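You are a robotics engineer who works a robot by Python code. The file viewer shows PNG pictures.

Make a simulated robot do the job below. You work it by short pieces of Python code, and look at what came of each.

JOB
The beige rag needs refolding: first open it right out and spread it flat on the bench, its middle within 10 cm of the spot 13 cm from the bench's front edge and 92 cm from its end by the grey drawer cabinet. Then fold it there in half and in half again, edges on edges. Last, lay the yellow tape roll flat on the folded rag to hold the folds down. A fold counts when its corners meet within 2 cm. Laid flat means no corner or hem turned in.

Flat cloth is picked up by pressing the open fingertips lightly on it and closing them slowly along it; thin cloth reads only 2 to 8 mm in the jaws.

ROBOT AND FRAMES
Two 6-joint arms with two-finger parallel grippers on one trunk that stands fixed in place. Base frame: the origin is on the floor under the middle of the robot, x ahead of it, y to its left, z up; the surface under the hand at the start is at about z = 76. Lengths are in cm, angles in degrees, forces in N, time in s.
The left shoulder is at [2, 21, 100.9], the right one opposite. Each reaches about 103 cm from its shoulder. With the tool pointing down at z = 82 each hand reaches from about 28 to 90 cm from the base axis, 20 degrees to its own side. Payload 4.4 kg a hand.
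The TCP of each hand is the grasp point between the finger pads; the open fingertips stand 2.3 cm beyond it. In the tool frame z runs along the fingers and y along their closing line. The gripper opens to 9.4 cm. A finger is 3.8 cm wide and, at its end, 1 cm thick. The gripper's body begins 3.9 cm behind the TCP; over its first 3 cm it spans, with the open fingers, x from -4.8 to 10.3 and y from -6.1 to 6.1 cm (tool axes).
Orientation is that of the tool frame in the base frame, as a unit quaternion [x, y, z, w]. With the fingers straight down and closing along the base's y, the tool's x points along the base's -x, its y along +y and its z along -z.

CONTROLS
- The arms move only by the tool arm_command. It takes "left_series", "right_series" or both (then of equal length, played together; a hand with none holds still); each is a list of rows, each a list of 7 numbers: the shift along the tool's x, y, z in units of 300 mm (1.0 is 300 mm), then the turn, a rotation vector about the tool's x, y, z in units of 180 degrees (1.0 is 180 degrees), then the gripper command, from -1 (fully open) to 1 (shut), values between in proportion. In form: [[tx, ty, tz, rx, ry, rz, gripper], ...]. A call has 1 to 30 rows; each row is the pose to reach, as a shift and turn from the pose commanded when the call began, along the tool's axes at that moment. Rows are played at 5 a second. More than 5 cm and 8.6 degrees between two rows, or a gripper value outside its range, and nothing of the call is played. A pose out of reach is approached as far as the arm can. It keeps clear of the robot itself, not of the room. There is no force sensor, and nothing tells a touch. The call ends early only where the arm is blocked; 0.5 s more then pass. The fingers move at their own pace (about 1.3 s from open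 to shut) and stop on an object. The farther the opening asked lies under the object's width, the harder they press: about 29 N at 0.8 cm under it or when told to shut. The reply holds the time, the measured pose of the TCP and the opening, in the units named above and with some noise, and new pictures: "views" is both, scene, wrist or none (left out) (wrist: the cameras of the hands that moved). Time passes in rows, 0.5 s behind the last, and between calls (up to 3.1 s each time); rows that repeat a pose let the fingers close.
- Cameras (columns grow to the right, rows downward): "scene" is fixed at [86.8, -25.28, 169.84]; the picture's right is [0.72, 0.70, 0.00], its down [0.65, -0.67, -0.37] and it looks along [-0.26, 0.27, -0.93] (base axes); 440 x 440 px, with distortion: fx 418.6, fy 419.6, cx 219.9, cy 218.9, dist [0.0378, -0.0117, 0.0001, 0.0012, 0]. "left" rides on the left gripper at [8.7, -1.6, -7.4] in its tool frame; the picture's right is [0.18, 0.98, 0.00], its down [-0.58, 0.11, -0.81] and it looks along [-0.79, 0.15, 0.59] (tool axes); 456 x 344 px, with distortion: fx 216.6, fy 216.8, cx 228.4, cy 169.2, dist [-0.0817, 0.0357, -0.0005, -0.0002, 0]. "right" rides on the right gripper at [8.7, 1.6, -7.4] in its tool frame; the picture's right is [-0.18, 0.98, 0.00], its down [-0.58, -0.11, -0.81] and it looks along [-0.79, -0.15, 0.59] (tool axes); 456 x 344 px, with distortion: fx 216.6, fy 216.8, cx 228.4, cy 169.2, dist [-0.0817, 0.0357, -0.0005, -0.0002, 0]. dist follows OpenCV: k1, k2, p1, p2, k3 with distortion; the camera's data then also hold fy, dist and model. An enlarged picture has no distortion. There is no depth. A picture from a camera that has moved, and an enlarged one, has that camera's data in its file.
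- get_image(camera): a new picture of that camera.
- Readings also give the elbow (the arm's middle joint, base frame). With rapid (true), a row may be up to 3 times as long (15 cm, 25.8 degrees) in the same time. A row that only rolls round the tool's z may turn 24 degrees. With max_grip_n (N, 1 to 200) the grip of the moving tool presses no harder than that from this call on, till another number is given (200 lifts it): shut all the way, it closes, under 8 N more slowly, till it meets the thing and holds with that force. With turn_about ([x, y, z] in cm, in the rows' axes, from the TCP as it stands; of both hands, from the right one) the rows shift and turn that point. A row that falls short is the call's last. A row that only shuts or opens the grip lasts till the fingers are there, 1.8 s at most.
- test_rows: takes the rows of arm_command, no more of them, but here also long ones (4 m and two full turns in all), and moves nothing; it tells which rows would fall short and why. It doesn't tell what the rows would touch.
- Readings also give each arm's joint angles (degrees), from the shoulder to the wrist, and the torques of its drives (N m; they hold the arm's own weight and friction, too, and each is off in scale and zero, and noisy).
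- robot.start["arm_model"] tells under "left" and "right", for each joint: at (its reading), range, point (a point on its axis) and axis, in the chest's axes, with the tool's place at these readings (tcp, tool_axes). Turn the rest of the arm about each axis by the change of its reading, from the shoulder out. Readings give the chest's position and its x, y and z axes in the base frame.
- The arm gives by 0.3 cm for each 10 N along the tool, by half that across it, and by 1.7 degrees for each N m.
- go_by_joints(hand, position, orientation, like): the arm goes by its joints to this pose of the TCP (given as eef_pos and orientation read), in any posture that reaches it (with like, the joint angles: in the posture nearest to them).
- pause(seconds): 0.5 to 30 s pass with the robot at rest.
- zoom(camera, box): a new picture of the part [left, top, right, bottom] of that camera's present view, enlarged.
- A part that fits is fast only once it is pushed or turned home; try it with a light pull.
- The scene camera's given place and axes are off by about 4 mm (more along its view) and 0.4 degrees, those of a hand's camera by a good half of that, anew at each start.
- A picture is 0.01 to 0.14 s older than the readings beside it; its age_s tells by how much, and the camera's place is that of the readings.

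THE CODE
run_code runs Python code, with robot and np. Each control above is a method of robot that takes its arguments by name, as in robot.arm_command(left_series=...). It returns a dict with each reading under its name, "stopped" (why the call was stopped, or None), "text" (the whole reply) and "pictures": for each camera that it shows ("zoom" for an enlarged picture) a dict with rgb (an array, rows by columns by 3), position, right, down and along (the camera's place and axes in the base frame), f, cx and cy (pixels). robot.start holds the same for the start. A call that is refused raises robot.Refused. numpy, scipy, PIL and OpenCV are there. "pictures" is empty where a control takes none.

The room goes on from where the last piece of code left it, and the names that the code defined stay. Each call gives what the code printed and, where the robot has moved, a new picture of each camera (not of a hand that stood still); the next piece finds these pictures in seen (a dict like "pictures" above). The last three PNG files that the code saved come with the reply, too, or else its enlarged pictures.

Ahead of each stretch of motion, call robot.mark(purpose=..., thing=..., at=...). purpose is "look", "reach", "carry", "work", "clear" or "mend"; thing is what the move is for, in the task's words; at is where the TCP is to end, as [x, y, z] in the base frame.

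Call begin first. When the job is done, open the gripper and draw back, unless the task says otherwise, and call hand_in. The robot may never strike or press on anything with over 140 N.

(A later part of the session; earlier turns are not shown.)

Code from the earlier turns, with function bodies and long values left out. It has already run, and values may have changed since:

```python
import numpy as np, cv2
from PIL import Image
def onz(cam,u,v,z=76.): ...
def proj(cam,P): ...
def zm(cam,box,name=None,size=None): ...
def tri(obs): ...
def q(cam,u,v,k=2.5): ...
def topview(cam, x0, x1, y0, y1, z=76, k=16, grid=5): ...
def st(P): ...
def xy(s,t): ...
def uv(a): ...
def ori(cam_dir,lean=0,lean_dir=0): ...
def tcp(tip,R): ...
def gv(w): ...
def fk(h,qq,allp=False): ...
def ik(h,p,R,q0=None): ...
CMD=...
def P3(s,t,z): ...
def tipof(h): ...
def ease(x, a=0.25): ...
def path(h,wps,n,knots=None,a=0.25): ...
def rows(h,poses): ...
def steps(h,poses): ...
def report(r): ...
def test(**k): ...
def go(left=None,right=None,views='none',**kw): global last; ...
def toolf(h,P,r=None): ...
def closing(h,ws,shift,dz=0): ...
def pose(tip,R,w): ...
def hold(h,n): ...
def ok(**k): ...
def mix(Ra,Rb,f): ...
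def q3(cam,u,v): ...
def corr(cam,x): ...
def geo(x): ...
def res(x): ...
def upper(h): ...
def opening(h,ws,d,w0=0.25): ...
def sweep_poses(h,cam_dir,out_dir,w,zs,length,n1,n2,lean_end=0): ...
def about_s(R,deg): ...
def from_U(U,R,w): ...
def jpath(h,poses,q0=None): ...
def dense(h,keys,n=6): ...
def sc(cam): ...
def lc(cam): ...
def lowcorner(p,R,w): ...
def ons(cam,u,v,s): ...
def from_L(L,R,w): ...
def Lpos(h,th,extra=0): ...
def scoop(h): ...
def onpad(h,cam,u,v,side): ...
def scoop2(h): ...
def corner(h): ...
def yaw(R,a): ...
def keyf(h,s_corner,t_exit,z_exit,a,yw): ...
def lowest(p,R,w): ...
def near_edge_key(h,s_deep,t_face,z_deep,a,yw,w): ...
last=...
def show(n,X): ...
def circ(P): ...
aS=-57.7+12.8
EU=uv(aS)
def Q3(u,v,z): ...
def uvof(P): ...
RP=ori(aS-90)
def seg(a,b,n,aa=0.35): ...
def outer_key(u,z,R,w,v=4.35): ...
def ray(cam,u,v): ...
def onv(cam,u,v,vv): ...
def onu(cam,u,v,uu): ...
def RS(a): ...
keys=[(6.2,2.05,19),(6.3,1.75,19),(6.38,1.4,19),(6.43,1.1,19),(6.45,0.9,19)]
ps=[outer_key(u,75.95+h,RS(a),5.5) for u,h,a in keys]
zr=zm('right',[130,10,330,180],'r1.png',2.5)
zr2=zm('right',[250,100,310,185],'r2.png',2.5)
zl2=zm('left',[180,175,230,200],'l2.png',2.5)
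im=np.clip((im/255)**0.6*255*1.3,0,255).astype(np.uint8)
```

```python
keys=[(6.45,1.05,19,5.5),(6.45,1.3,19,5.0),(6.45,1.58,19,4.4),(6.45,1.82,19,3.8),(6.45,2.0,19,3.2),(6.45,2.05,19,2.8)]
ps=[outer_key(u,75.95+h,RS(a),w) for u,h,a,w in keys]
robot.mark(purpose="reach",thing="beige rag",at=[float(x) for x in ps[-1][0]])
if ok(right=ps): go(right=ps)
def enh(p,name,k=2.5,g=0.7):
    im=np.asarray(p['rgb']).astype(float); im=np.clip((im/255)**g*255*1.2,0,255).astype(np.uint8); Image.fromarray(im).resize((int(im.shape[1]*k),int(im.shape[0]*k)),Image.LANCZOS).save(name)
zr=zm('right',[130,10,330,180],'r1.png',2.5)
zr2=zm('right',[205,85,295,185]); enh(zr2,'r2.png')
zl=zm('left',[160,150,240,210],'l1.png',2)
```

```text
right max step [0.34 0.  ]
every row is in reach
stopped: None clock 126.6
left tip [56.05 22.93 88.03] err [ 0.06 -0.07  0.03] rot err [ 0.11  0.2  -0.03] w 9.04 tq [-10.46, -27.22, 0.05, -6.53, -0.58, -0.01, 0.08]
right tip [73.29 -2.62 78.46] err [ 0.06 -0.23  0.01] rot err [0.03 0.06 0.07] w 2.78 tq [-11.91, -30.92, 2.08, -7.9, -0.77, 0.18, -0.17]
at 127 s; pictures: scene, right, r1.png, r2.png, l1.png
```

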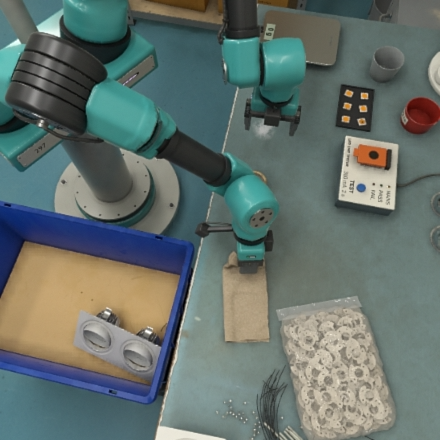

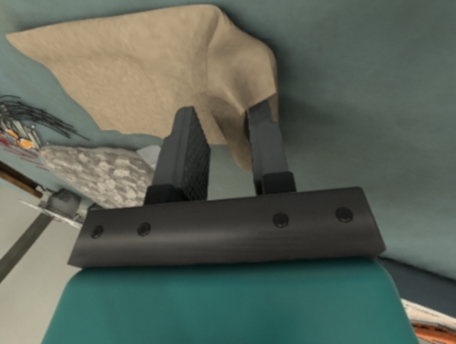

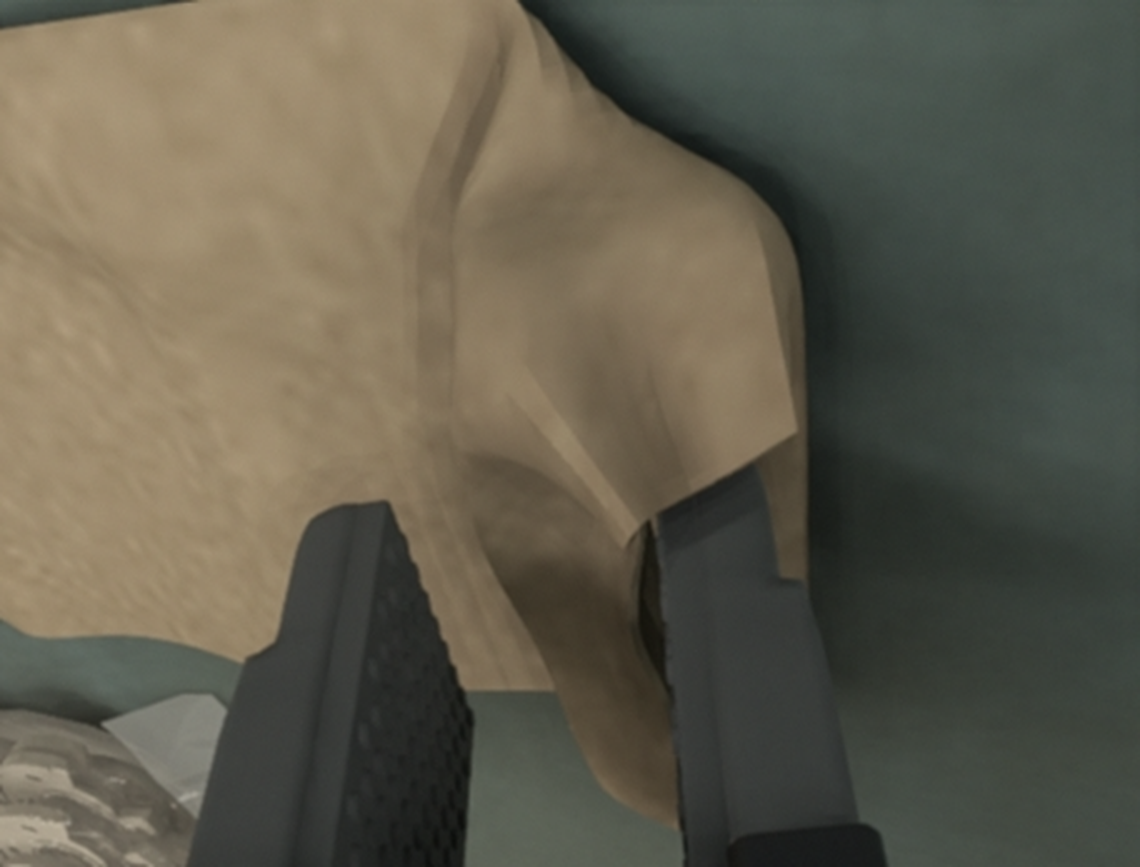

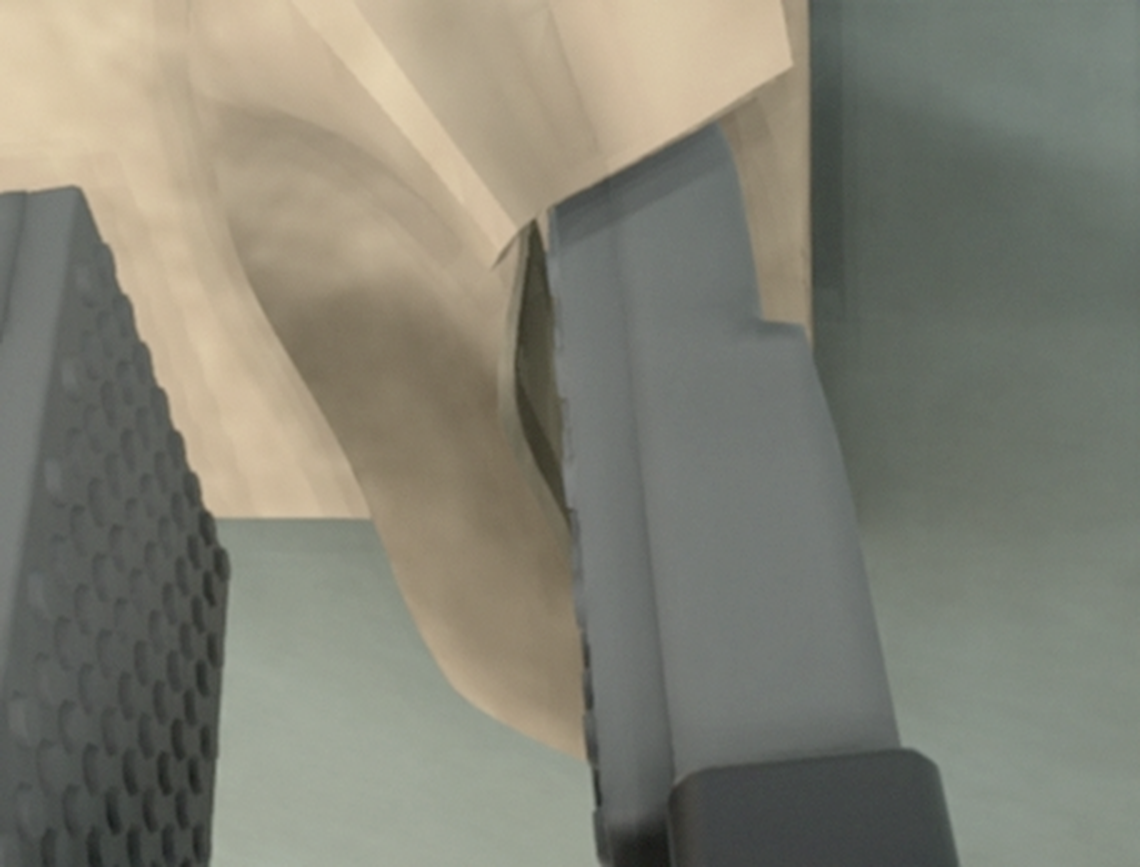

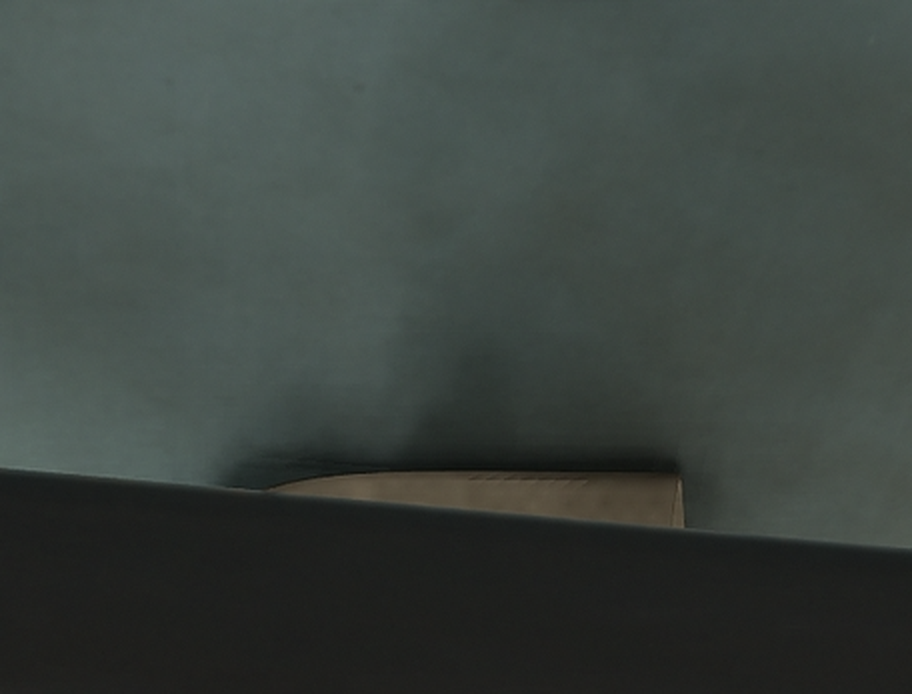

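```python
keys=[(6.0,2.12,18,3.2),(5.2,2.2,16,3.8),(4.3,2.15,13,4.4),(3.5,1.85,10,5.0),(3.0,1.25,7,5.0),(2.8,0.6,5,5.0),(2.85,0.15,4,5.0)]
ps=[outer_key(u,75.95+h,RS(a),w) for u,h,a,w in keys]
robot.mark(purpose="reach",thing="beige rag",at=[float(x) for x in ps[-1][0]])
if ok(right=ps): go(right=ps)
zr=zm('right',[130,10,330,180],'r1.png',2.5)
zr2=zm('right',[205,85,295,185]); enh(zr2,'r2.png')
zl=zm('left',[160,150,240,210],'l1.png',2)
```

```text
right max step [0.8 3. ]
every row is in reach
stopped: None clock 128.5
left tip [56.05 22.94 88.03] err [ 0.06 -0.06  0.03] rot err [ 0.11  0.2  -0.03] w 9.04 tq [-10.49, -27.39, 0.07, -6.58, -0.55, -0.01, 0.04]
right tip [71.63 -0.76 76.29] err [ 0.12 -0.08  0.01] rot err [-0.12 -0.24  0.23] w 4.97 tq [-12.23, -30.82, 2.43, -7.36, -0.6, 0.15, -0.22]
at 128 s; pictures: scene, right, r1.png, r2.png, l1.png
```

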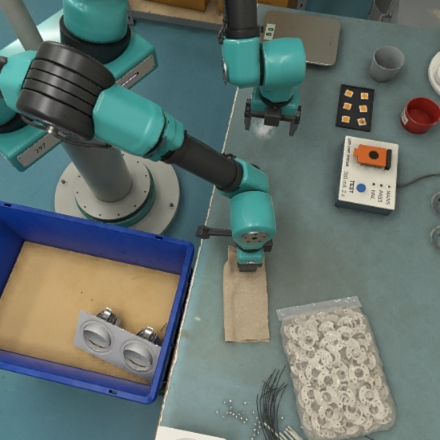

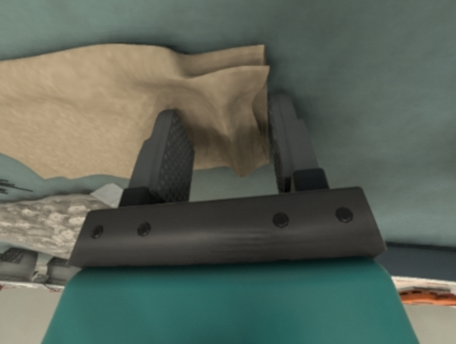

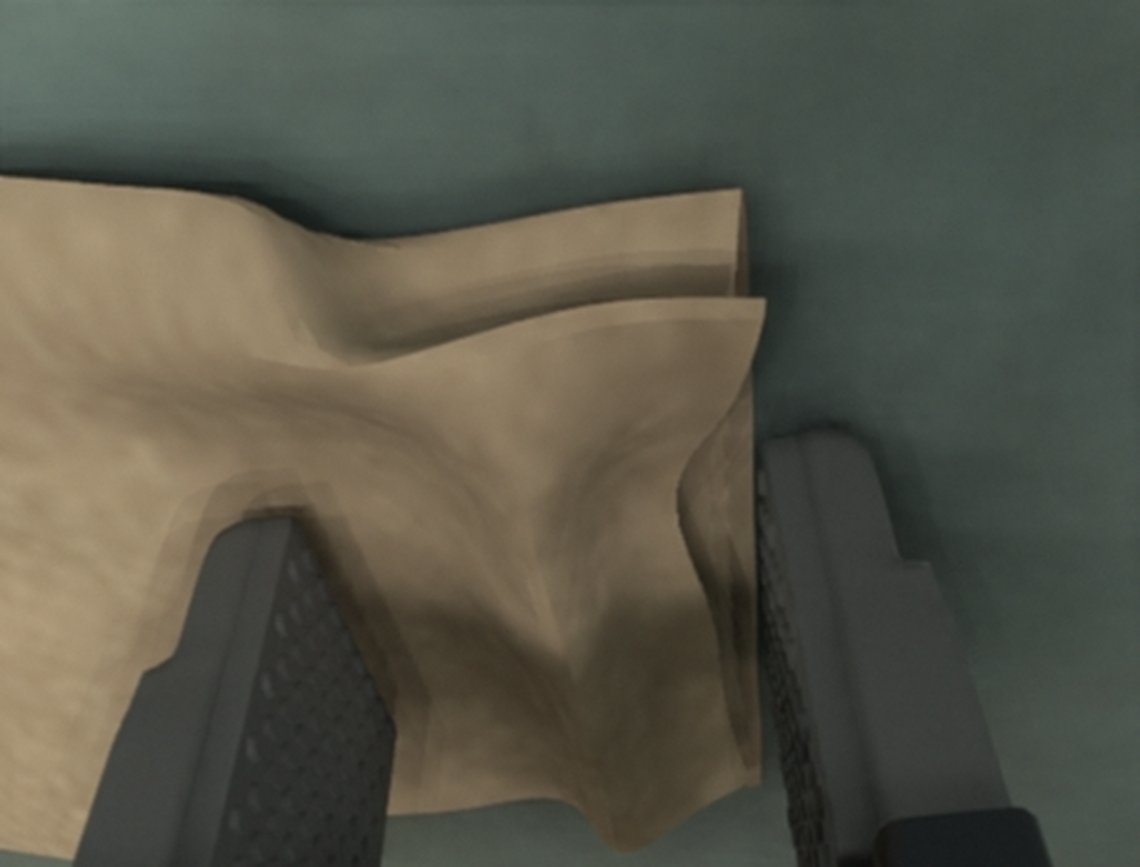

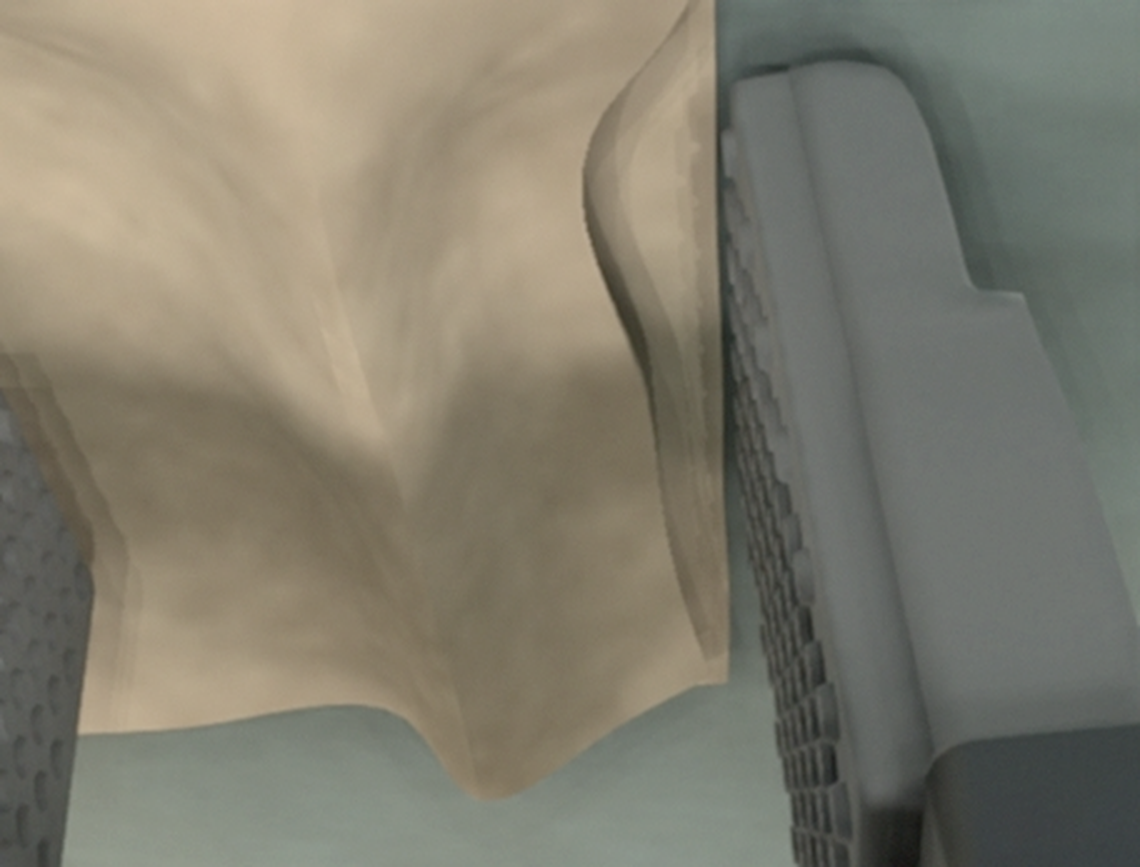

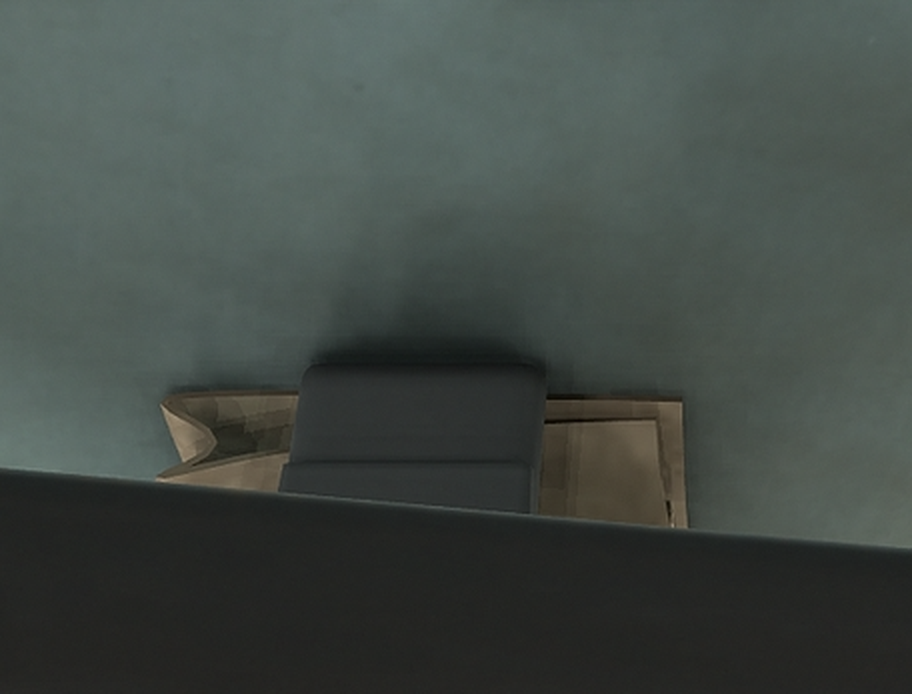

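```python
def inner_key(u,z,R,w,v=4.35):
    y=R[:,1]*np.sign(R[:,1]@EU); return pose(Q3(u,v,z)-y*w/2,R,w)
def pinpose(w,ui=7.4,zi=76.08,dh=0.3):
    a=min(np.degrees(np.arctan(dh/(w+0.6))),6.0)
    return inner_key(ui,zi,RS(a),w)
ps=[pinpose(4.6,zi=76.35),pinpose(4.6,zi=76.12)]+[pinpose(w) for w in (4.2,3.8,3.4,3.0,2.6,2.2)]
print([round(lowest(*p),2) for p in ps])
robot.mark(purpose="reach",thing="beige rag",at=[float(x) for x in pinpose(0.5)[0]])
if ok(right=ps): go(right=ps)
zr=zm('right',[130,10,330,180],'r1.png',2.5)
zr2=zm('right',[190,85,280,195]); enh(zr2,'r2.png')
zl=zm('left',[160,150,240,210],'l1.png',2)
```

```text
[np.float64(76.03), np.float64(75.8), np.float64(75.76), np.float64(75.76), np.float64(75.76), np.float64(75.76), np.float64(75.75), np.float64(75.76)]
right max step [0.23 0.7 ]
every row is in reach
stopped: None clock 130.5
left tip [56.04 22.94 88.04] err [ 0.05 -0.06  0.04] rot err [ 0.11  0.2  -0.03] w 9.04 tq [-10.1, -27.37, 0.18, -6.65, -0.55, -0.04, 0.1]
right tip [72.27 -1.35 76.23] err [0.09 0.02 0.27] rot err [-0.2   0.29 -0.15] w 2.16 tq [-8.63, -28.35, 2.53, -6.14, -0.58, -0.08, -0.18]
at 130 s; pictures: scene, right, r1.png, r2.png, l1.png
```

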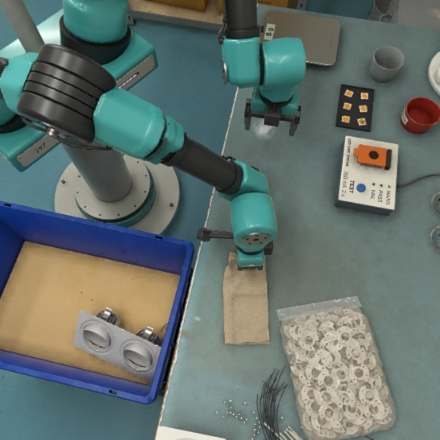

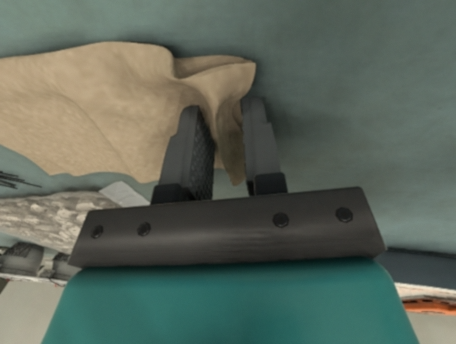

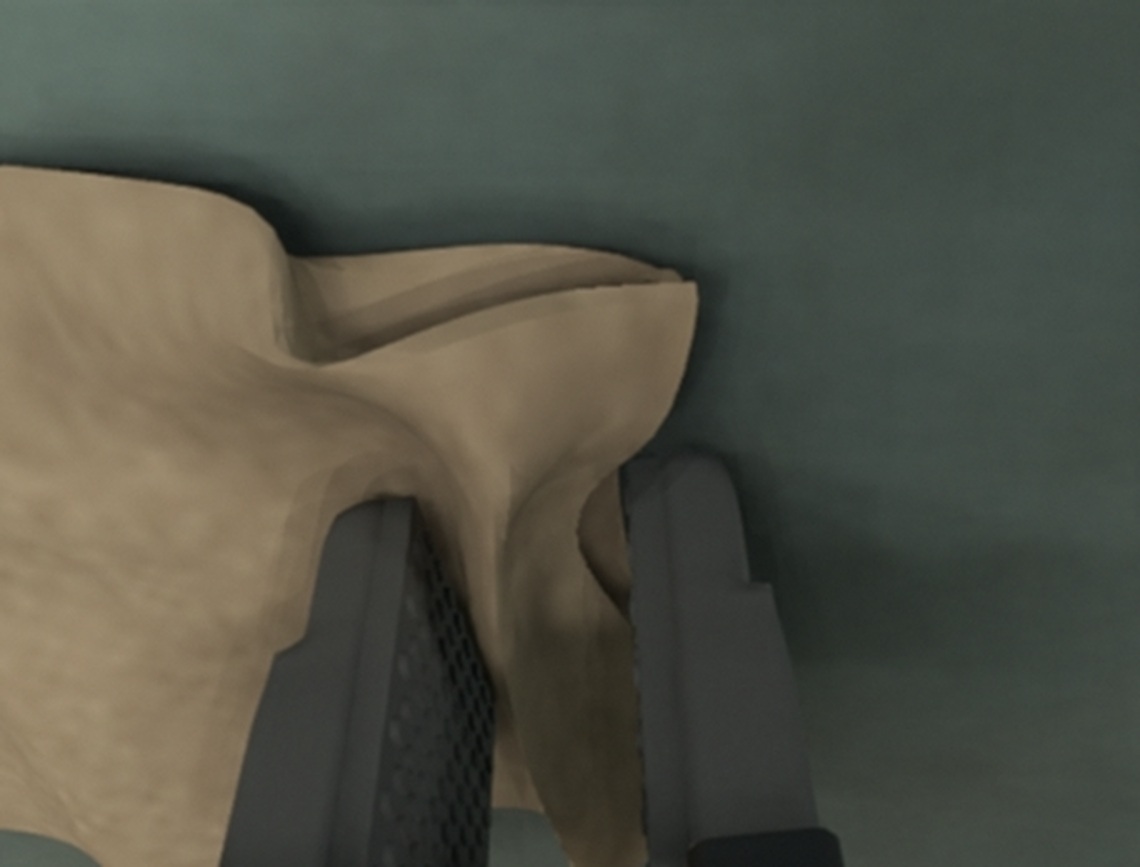

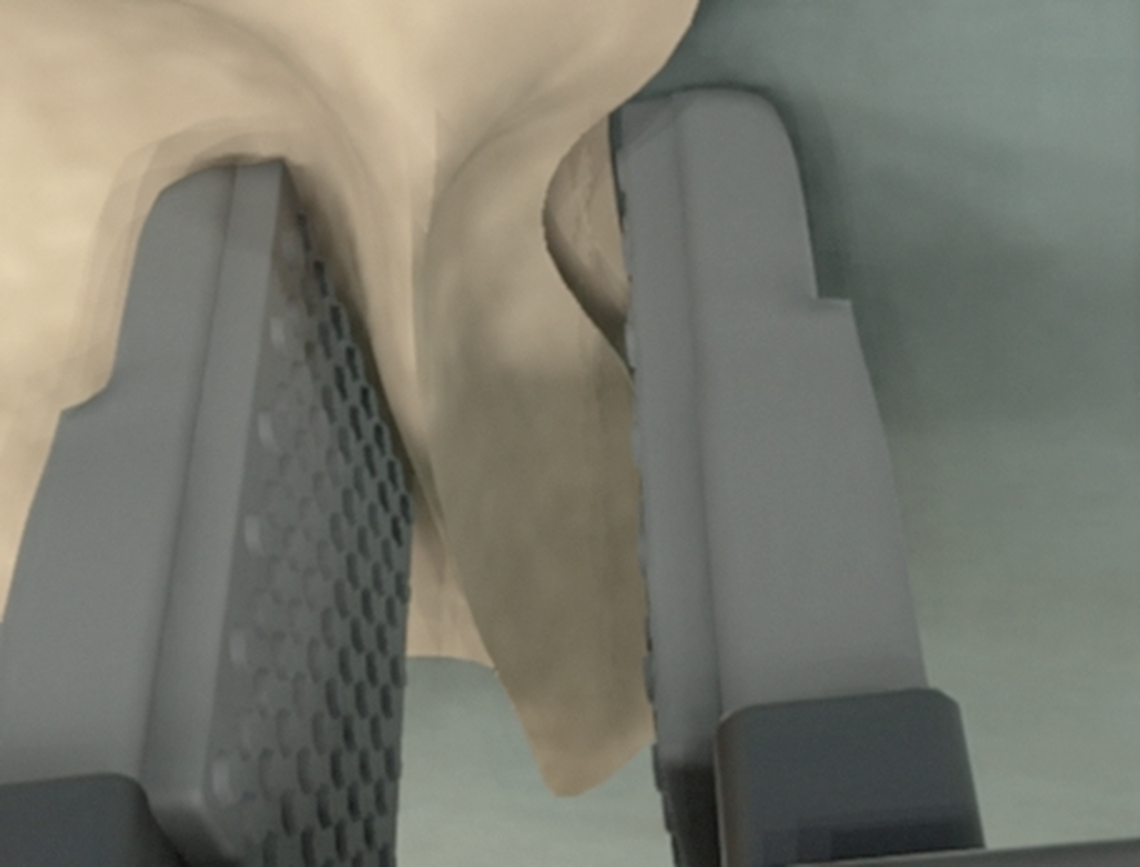

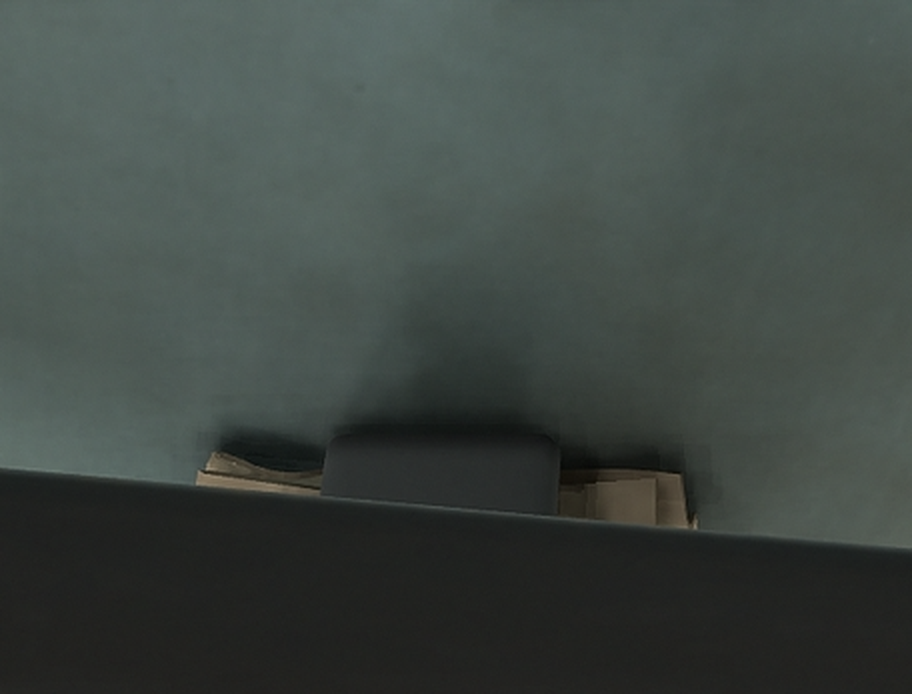

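```python
zs=zm('scene',[190,230,310,360],'s1.png',2)
zl2=zm('left',[170,170,230,200]); enh(zl2,'l2.png')
zr2=zm('right',[170,30,290,140]); enh(zr2,'r2.png')
```

```text
at 130 s; pictures: s1.png, l2.png, r2.png
```

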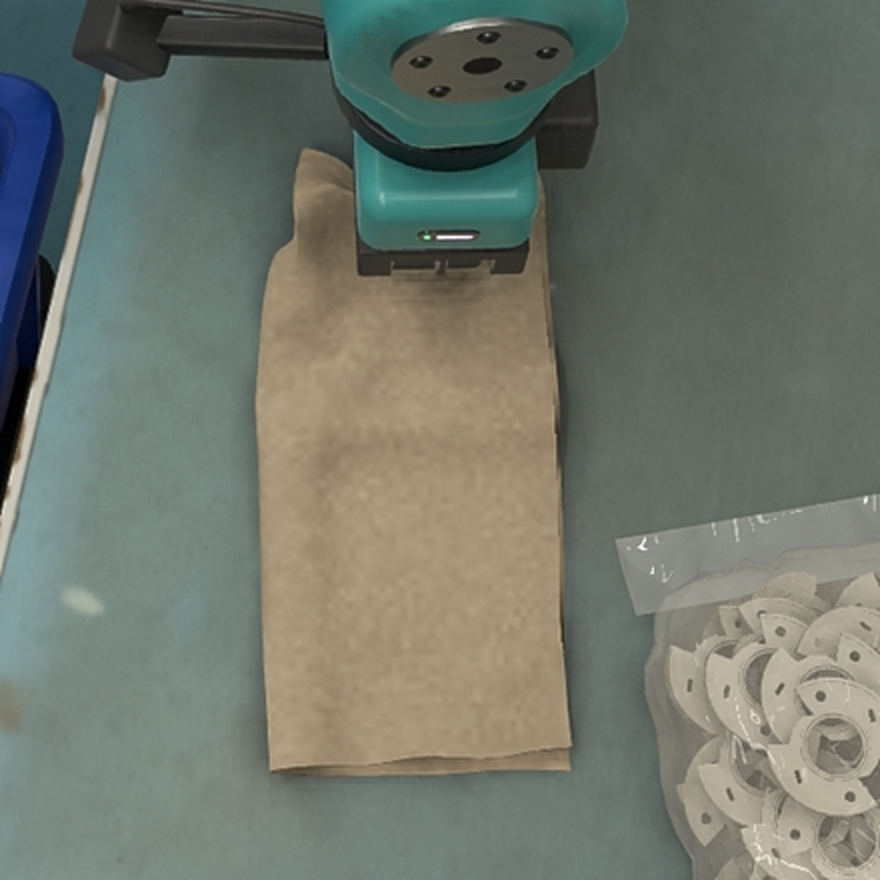

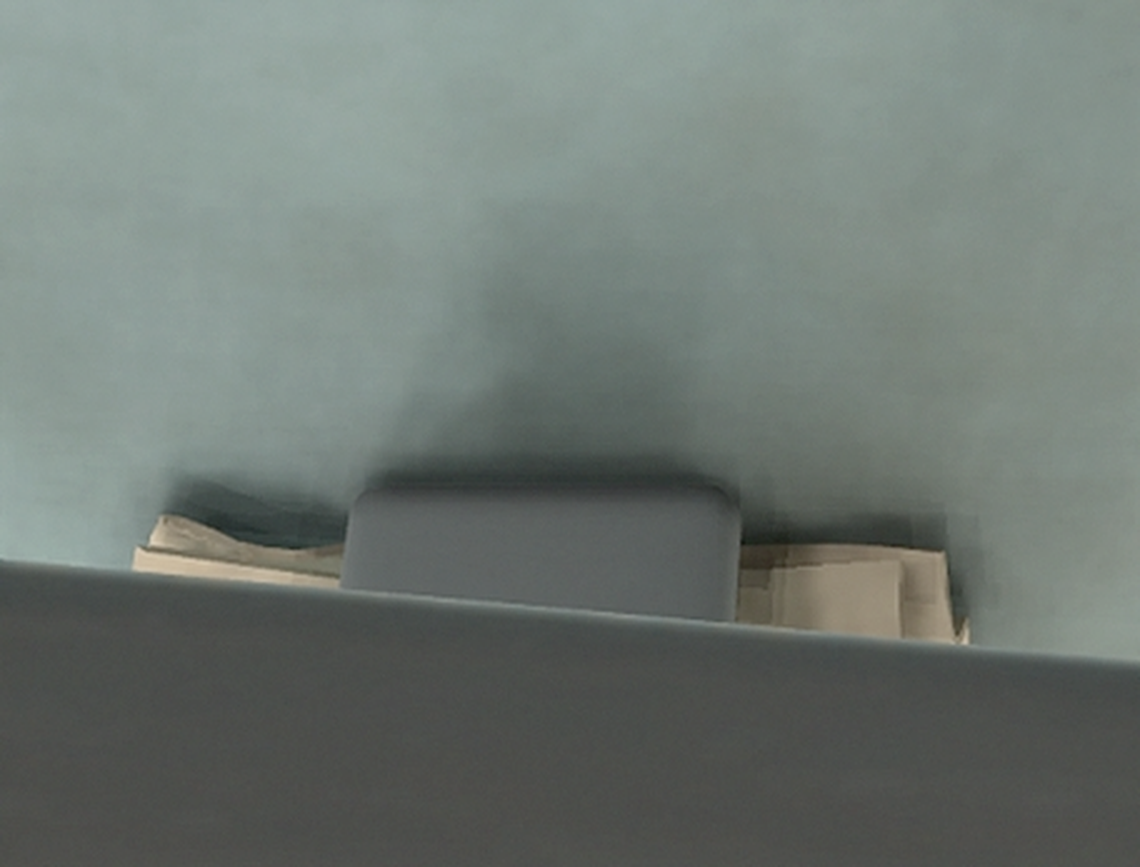

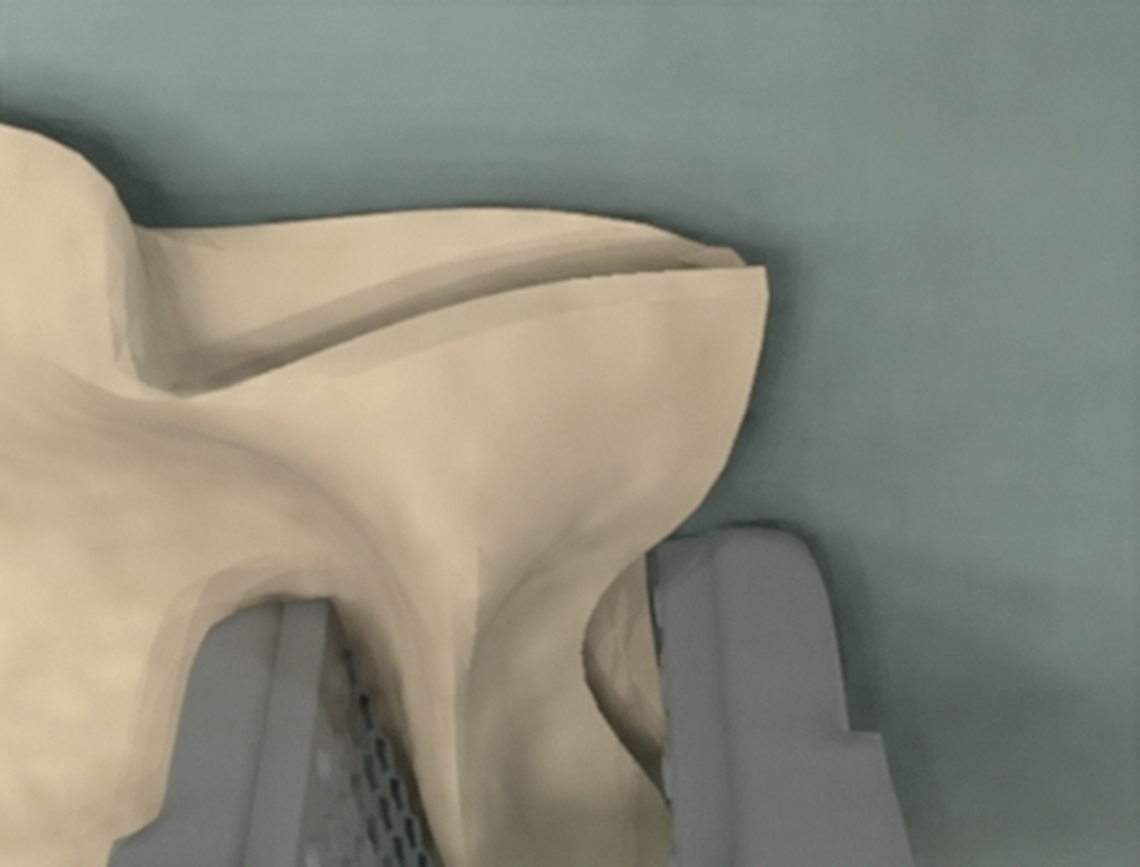

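```python
ps=[pinpose(w,zi=z) for w,z in ((1.8,76.05),(1.4,76.02),(1.0,76.0),(0.45,75.98))]+[pinpose(0.45,zi=76.1)]
print([round(lowest(*p),2) for p in ps])
if ok(right=ps): go(right=ps)
zr=zm('right',[130,10,330,180],'r1.png',2.5)
zr2=zm('right',[180,85,270,195]); enh(zr2,'r2.png')
zl2=zm('left',[170,170,230,200]); enh(zl2,'l2.png')
```

```text
[np.float64(75.77), np.float64(75.78), np.float64(75.8), np.float64(75.84), np.float64(75.96)]
right max step [0.27 0.  ]
every row is in reach
stopped: None clock 131.9
left tip [56.05 22.93 88.04] err [ 0.06 -0.07  0.04] rot err [ 0.11  0.2  -0.03] w 9.04 tq [-10.24, -27.22, 0.29, -6.45, -0.55, -0.05, 0.06]
right tip [72.86 -2.08 76.27] err [ 0.06 -0.12  0.2 ] rot err [ 0.27  0.36 -0.24] w 0.42 tq [-10.71, -30.09, 2.41, -7.56, -0.65, 0.09, -0.19]
at 132 s; pictures: scene, right, r1.png, r2.png, l2.png
```

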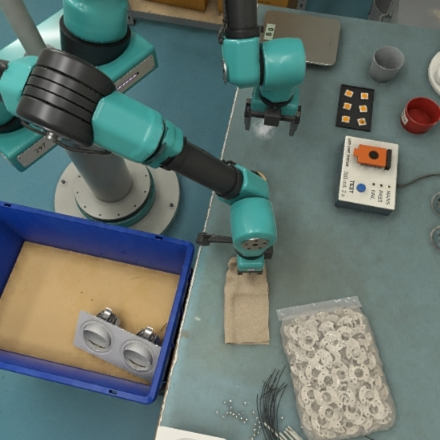

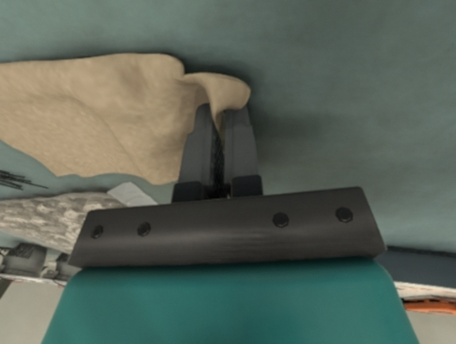

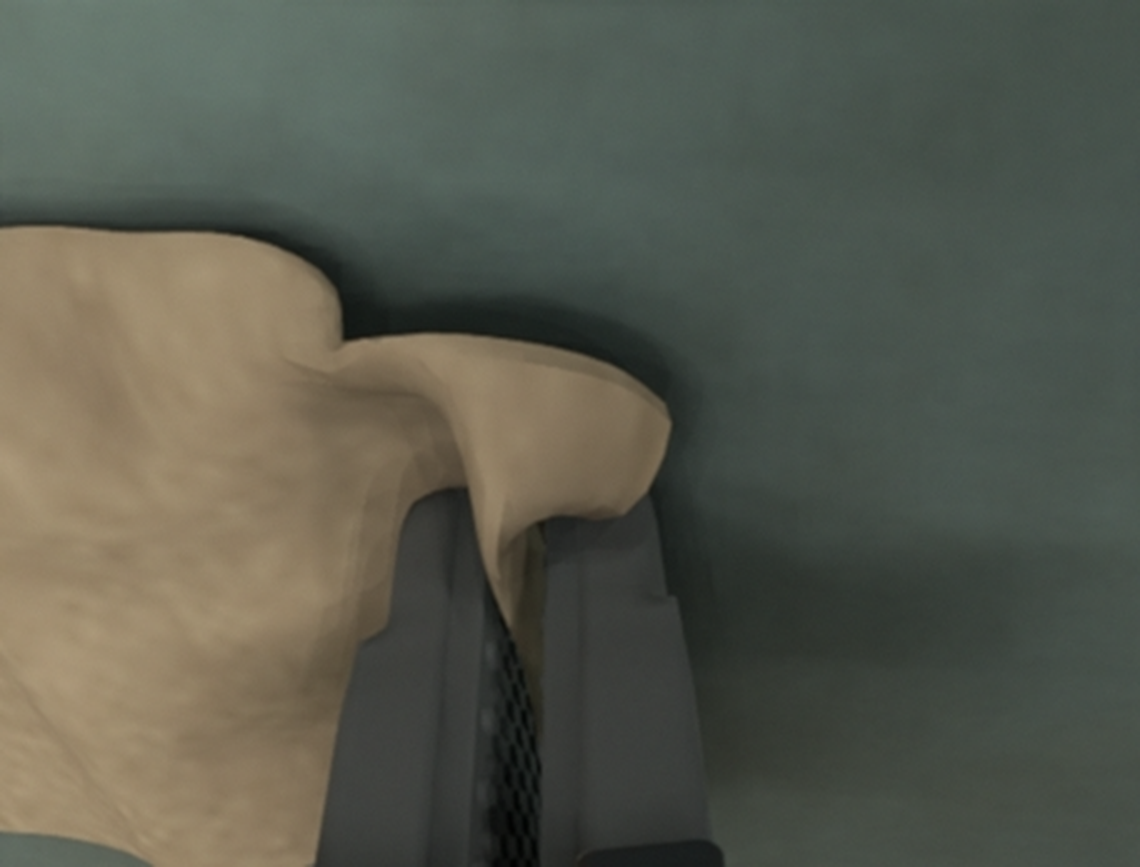

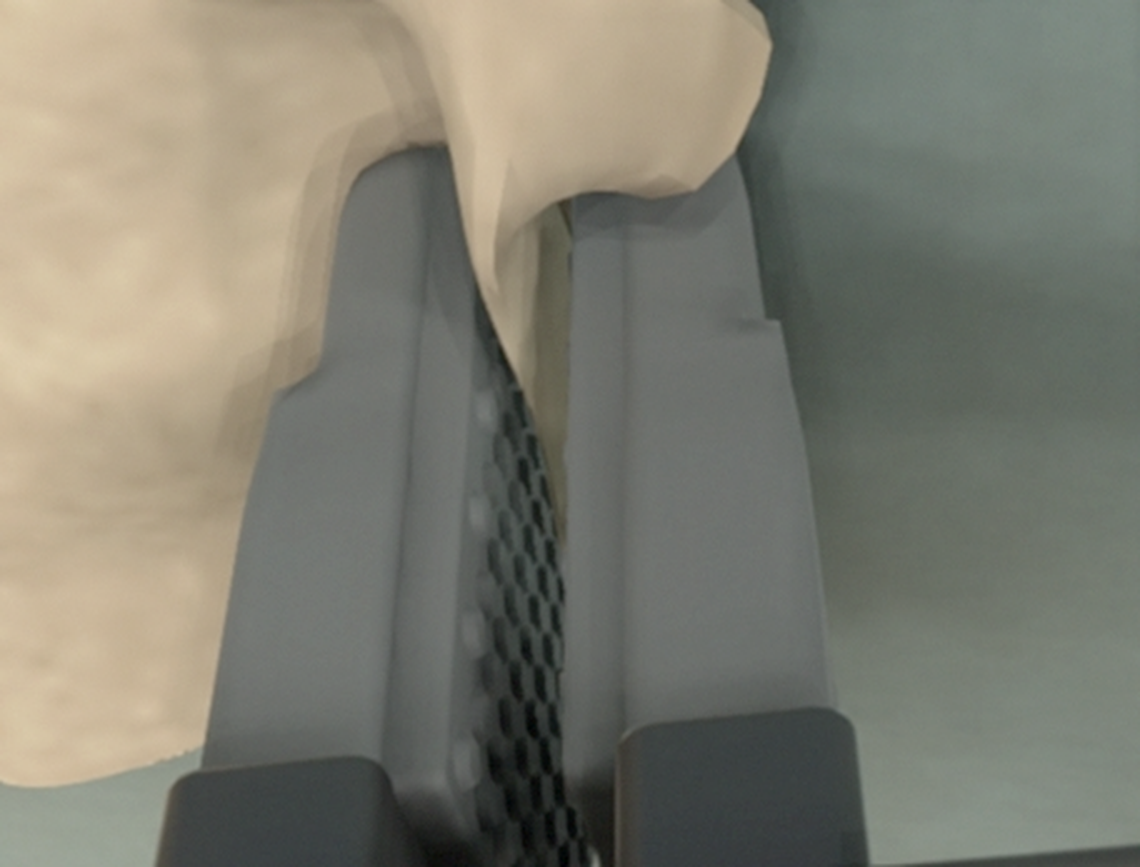

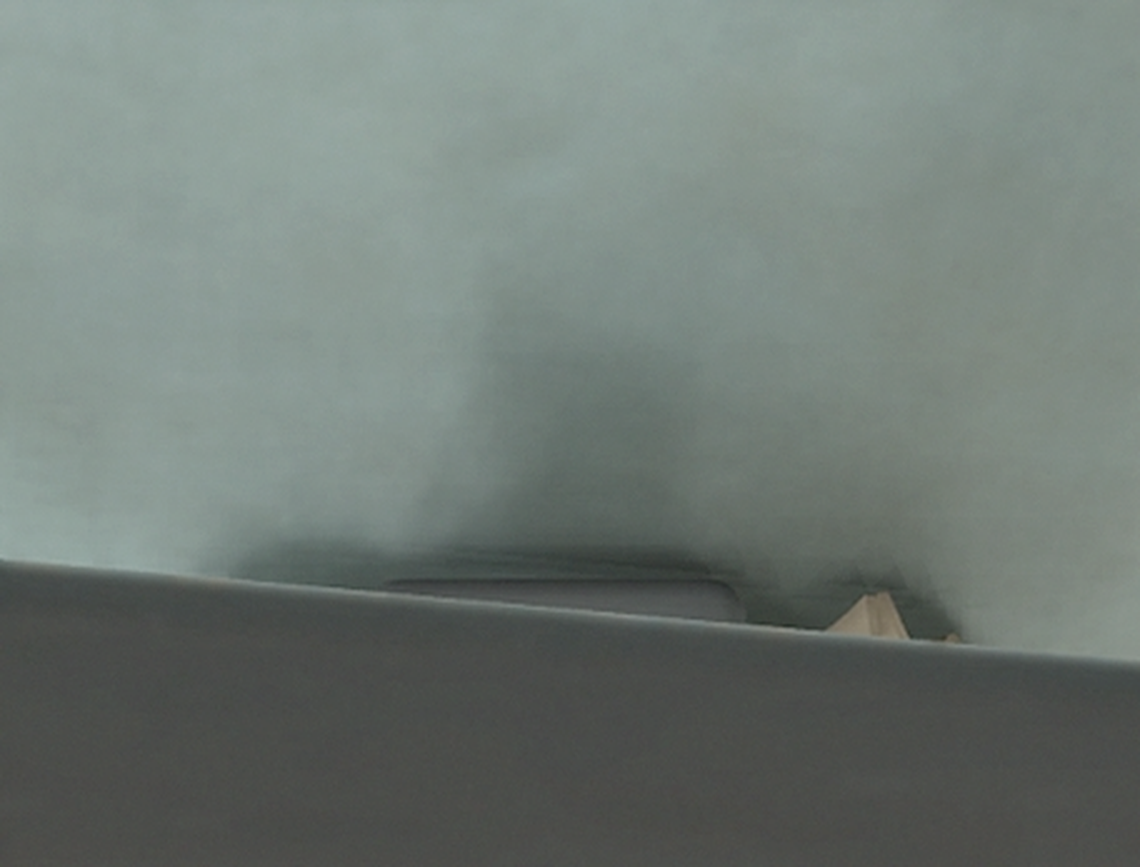

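```python
print(np.round(uvof(tipof('right')),2),tipof('right')[2])
W=CMD['right']['w']
robot.mark(purpose="work",thing="beige rag",at=[float(x) for x in tcp(Q3(10.2,4.35,80.3),RP)])
ps=path('right',[(Q3(7.45,4.35,77.2),RS(5),W),(Q3(8.5,4.35,78.9),RS(2),W),(Q3(10.2,4.35,80.3),RP,W)],7)
if ok(right=ps): go(right=ps)
zr=zm('right',[110,0,330,190],'r1.png',2.5)
zs=zm('scene',[190,230,310,360],'s1.png',2)
zl=zm('left',[160,150,240,210],'l1.png',2)
```

```text
[7.18 4.35] 76.07648109576478
right max step [1.06 1.53]
every row is in reach
stopped: None clock 133.6
left tip [56.05 22.94 88.03] err [ 0.06 -0.06  0.03] rot err [ 0.11  0.2  -0.03] w 9.04 tq [-10.24, -27.15, 0.22, -6.91, -0.5, -0.01, 0.05]
right tip [75.1  -4.08 80.28] err [ 0.14  0.04 -0.02] rot err [-0.17 -0.19  0.08] w 0.45 tq [-12.08, -32.99, 2.26, -8.37, -0.81, 0.11, -0.15]
at 134 s; pictures: scene, right, r1.png, s1.png, l1.png
```

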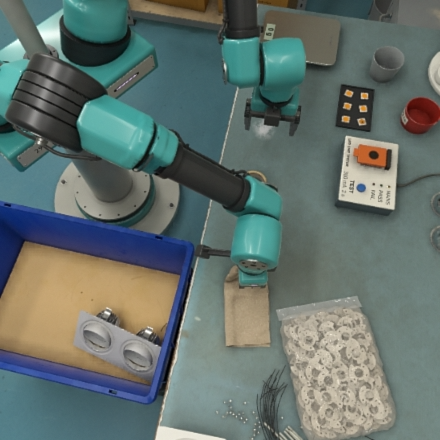

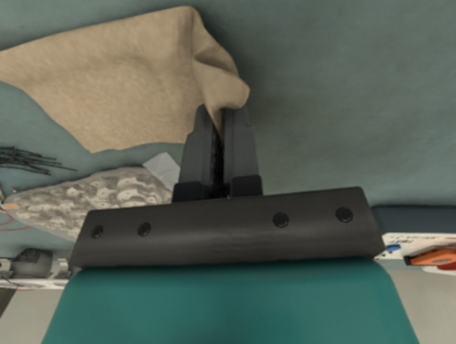

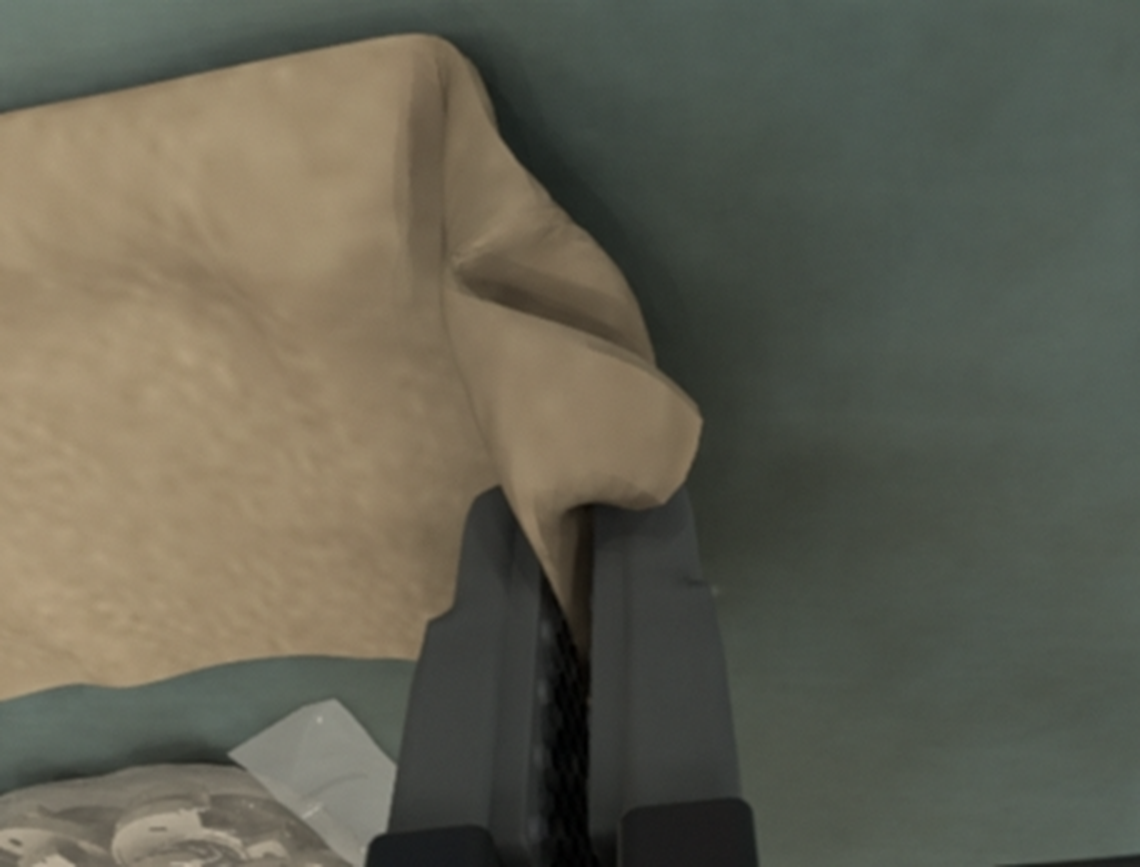

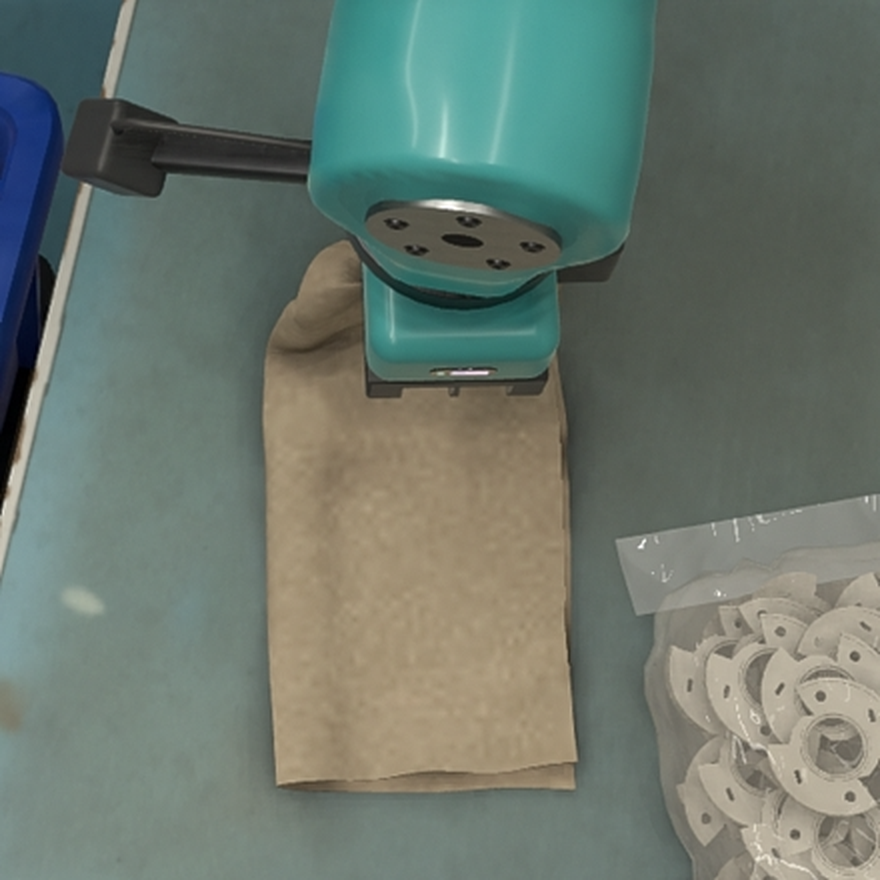

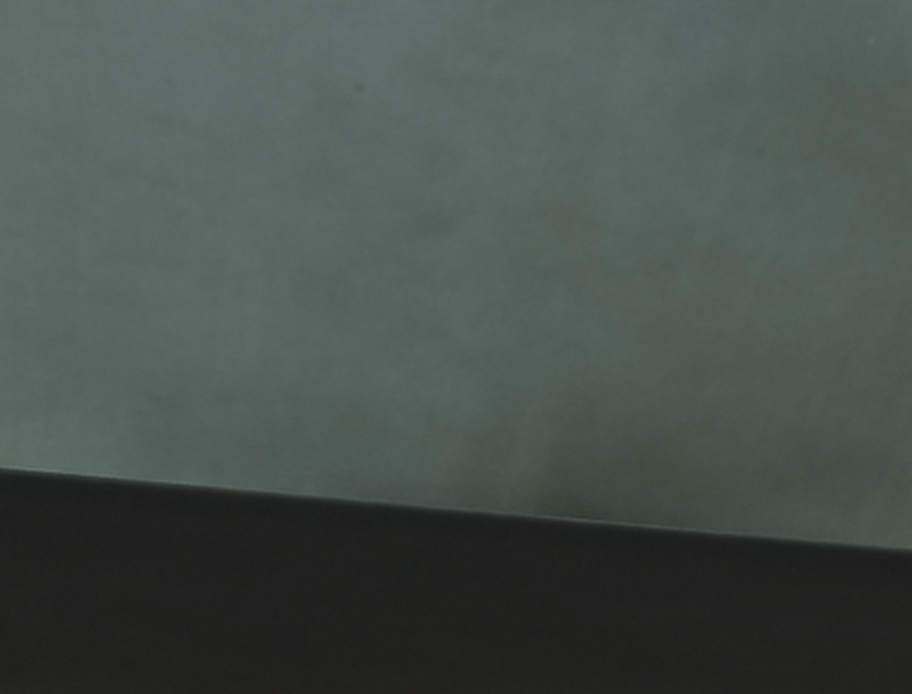

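```python
for p in [(277,786),(575,790),(577,762)]:
    P=onz(*q(sc(zs),*p,k=2),76.15); print('right end',np.round(uvof(P),2))
def RF(a): return ori(aS-90,a,aS)
for lean in (10,20,30):
  for u in (22.5,25,27.5):
    ps=[pose(Q3(u,4.35,77.3),RF(lean),W)]
    t=robot.test_rows(right_series=rows('right',ps))['text']; print(lean,u,t[:200])
print(last['right_elbow'] if 'right_elbow' in last else [k for k in last])
```

```text
right end [25.08  9.5 ]
right end [25.33  0.08]
right end [24.48 -0.03]
10 22.5 every row is in reach
10 25 right hand would fall short: row 1 (row 1: the arm is stretched; short by 1.8 cm and 1.0 degrees; no clear posture reaches the last pose from here; it does with the tool turned by [0.0, -30.0, -4.0] d
10 27.5 right hand would fall short: row 1 (row 1: the arm is stretched; short by 4.0 cm and 2.0 degrees; no clear posture reaches the last pose from here; it does with the tool turned by [0.0, -30.0, -4.0] d
20 22.5 right hand would fall short: row 1 (row 1: the arm is stretched; short by 2.3 cm and 3.0 degrees; no clear posture reaches the last pose from here; it does with the tool turned by [-1.0, -29.0, -7.0] 
20 25 right hand would fall short: row 1 (row 1: the arm is stretched; short by 4.1 cm and 5.0 degrees; no clear posture reaches the last pose from here; it does with the tool turned by [-1.0, -29.0, -7.0] 
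20 27.5 right hand would fall short: row 1 (row 1: the arm is stretched; short by 6.2 cm and 7.0 degrees; no clear posture reaches the last pose from here)
30 22.5 right hand would fall short: row 1 (row 1: the arm is stretched; short by 4.1 cm and 9.0 degrees; no clear posture reaches the last pose from here)
30 25 right hand would fall short: row 1 (row 1: the arm is stretched; short by 6.0 cm and 11.0 degrees; no clear posture reaches the last pose from here)
30 27.5 right hand would fall short: row 1 (row 1: the arm is stretched; short by 8.0 cm and 13.0 degrees; no clear posture reaches the last pose from here)
[44.2, -14.34, 120.32]
at 134 s; pictures: scene
```

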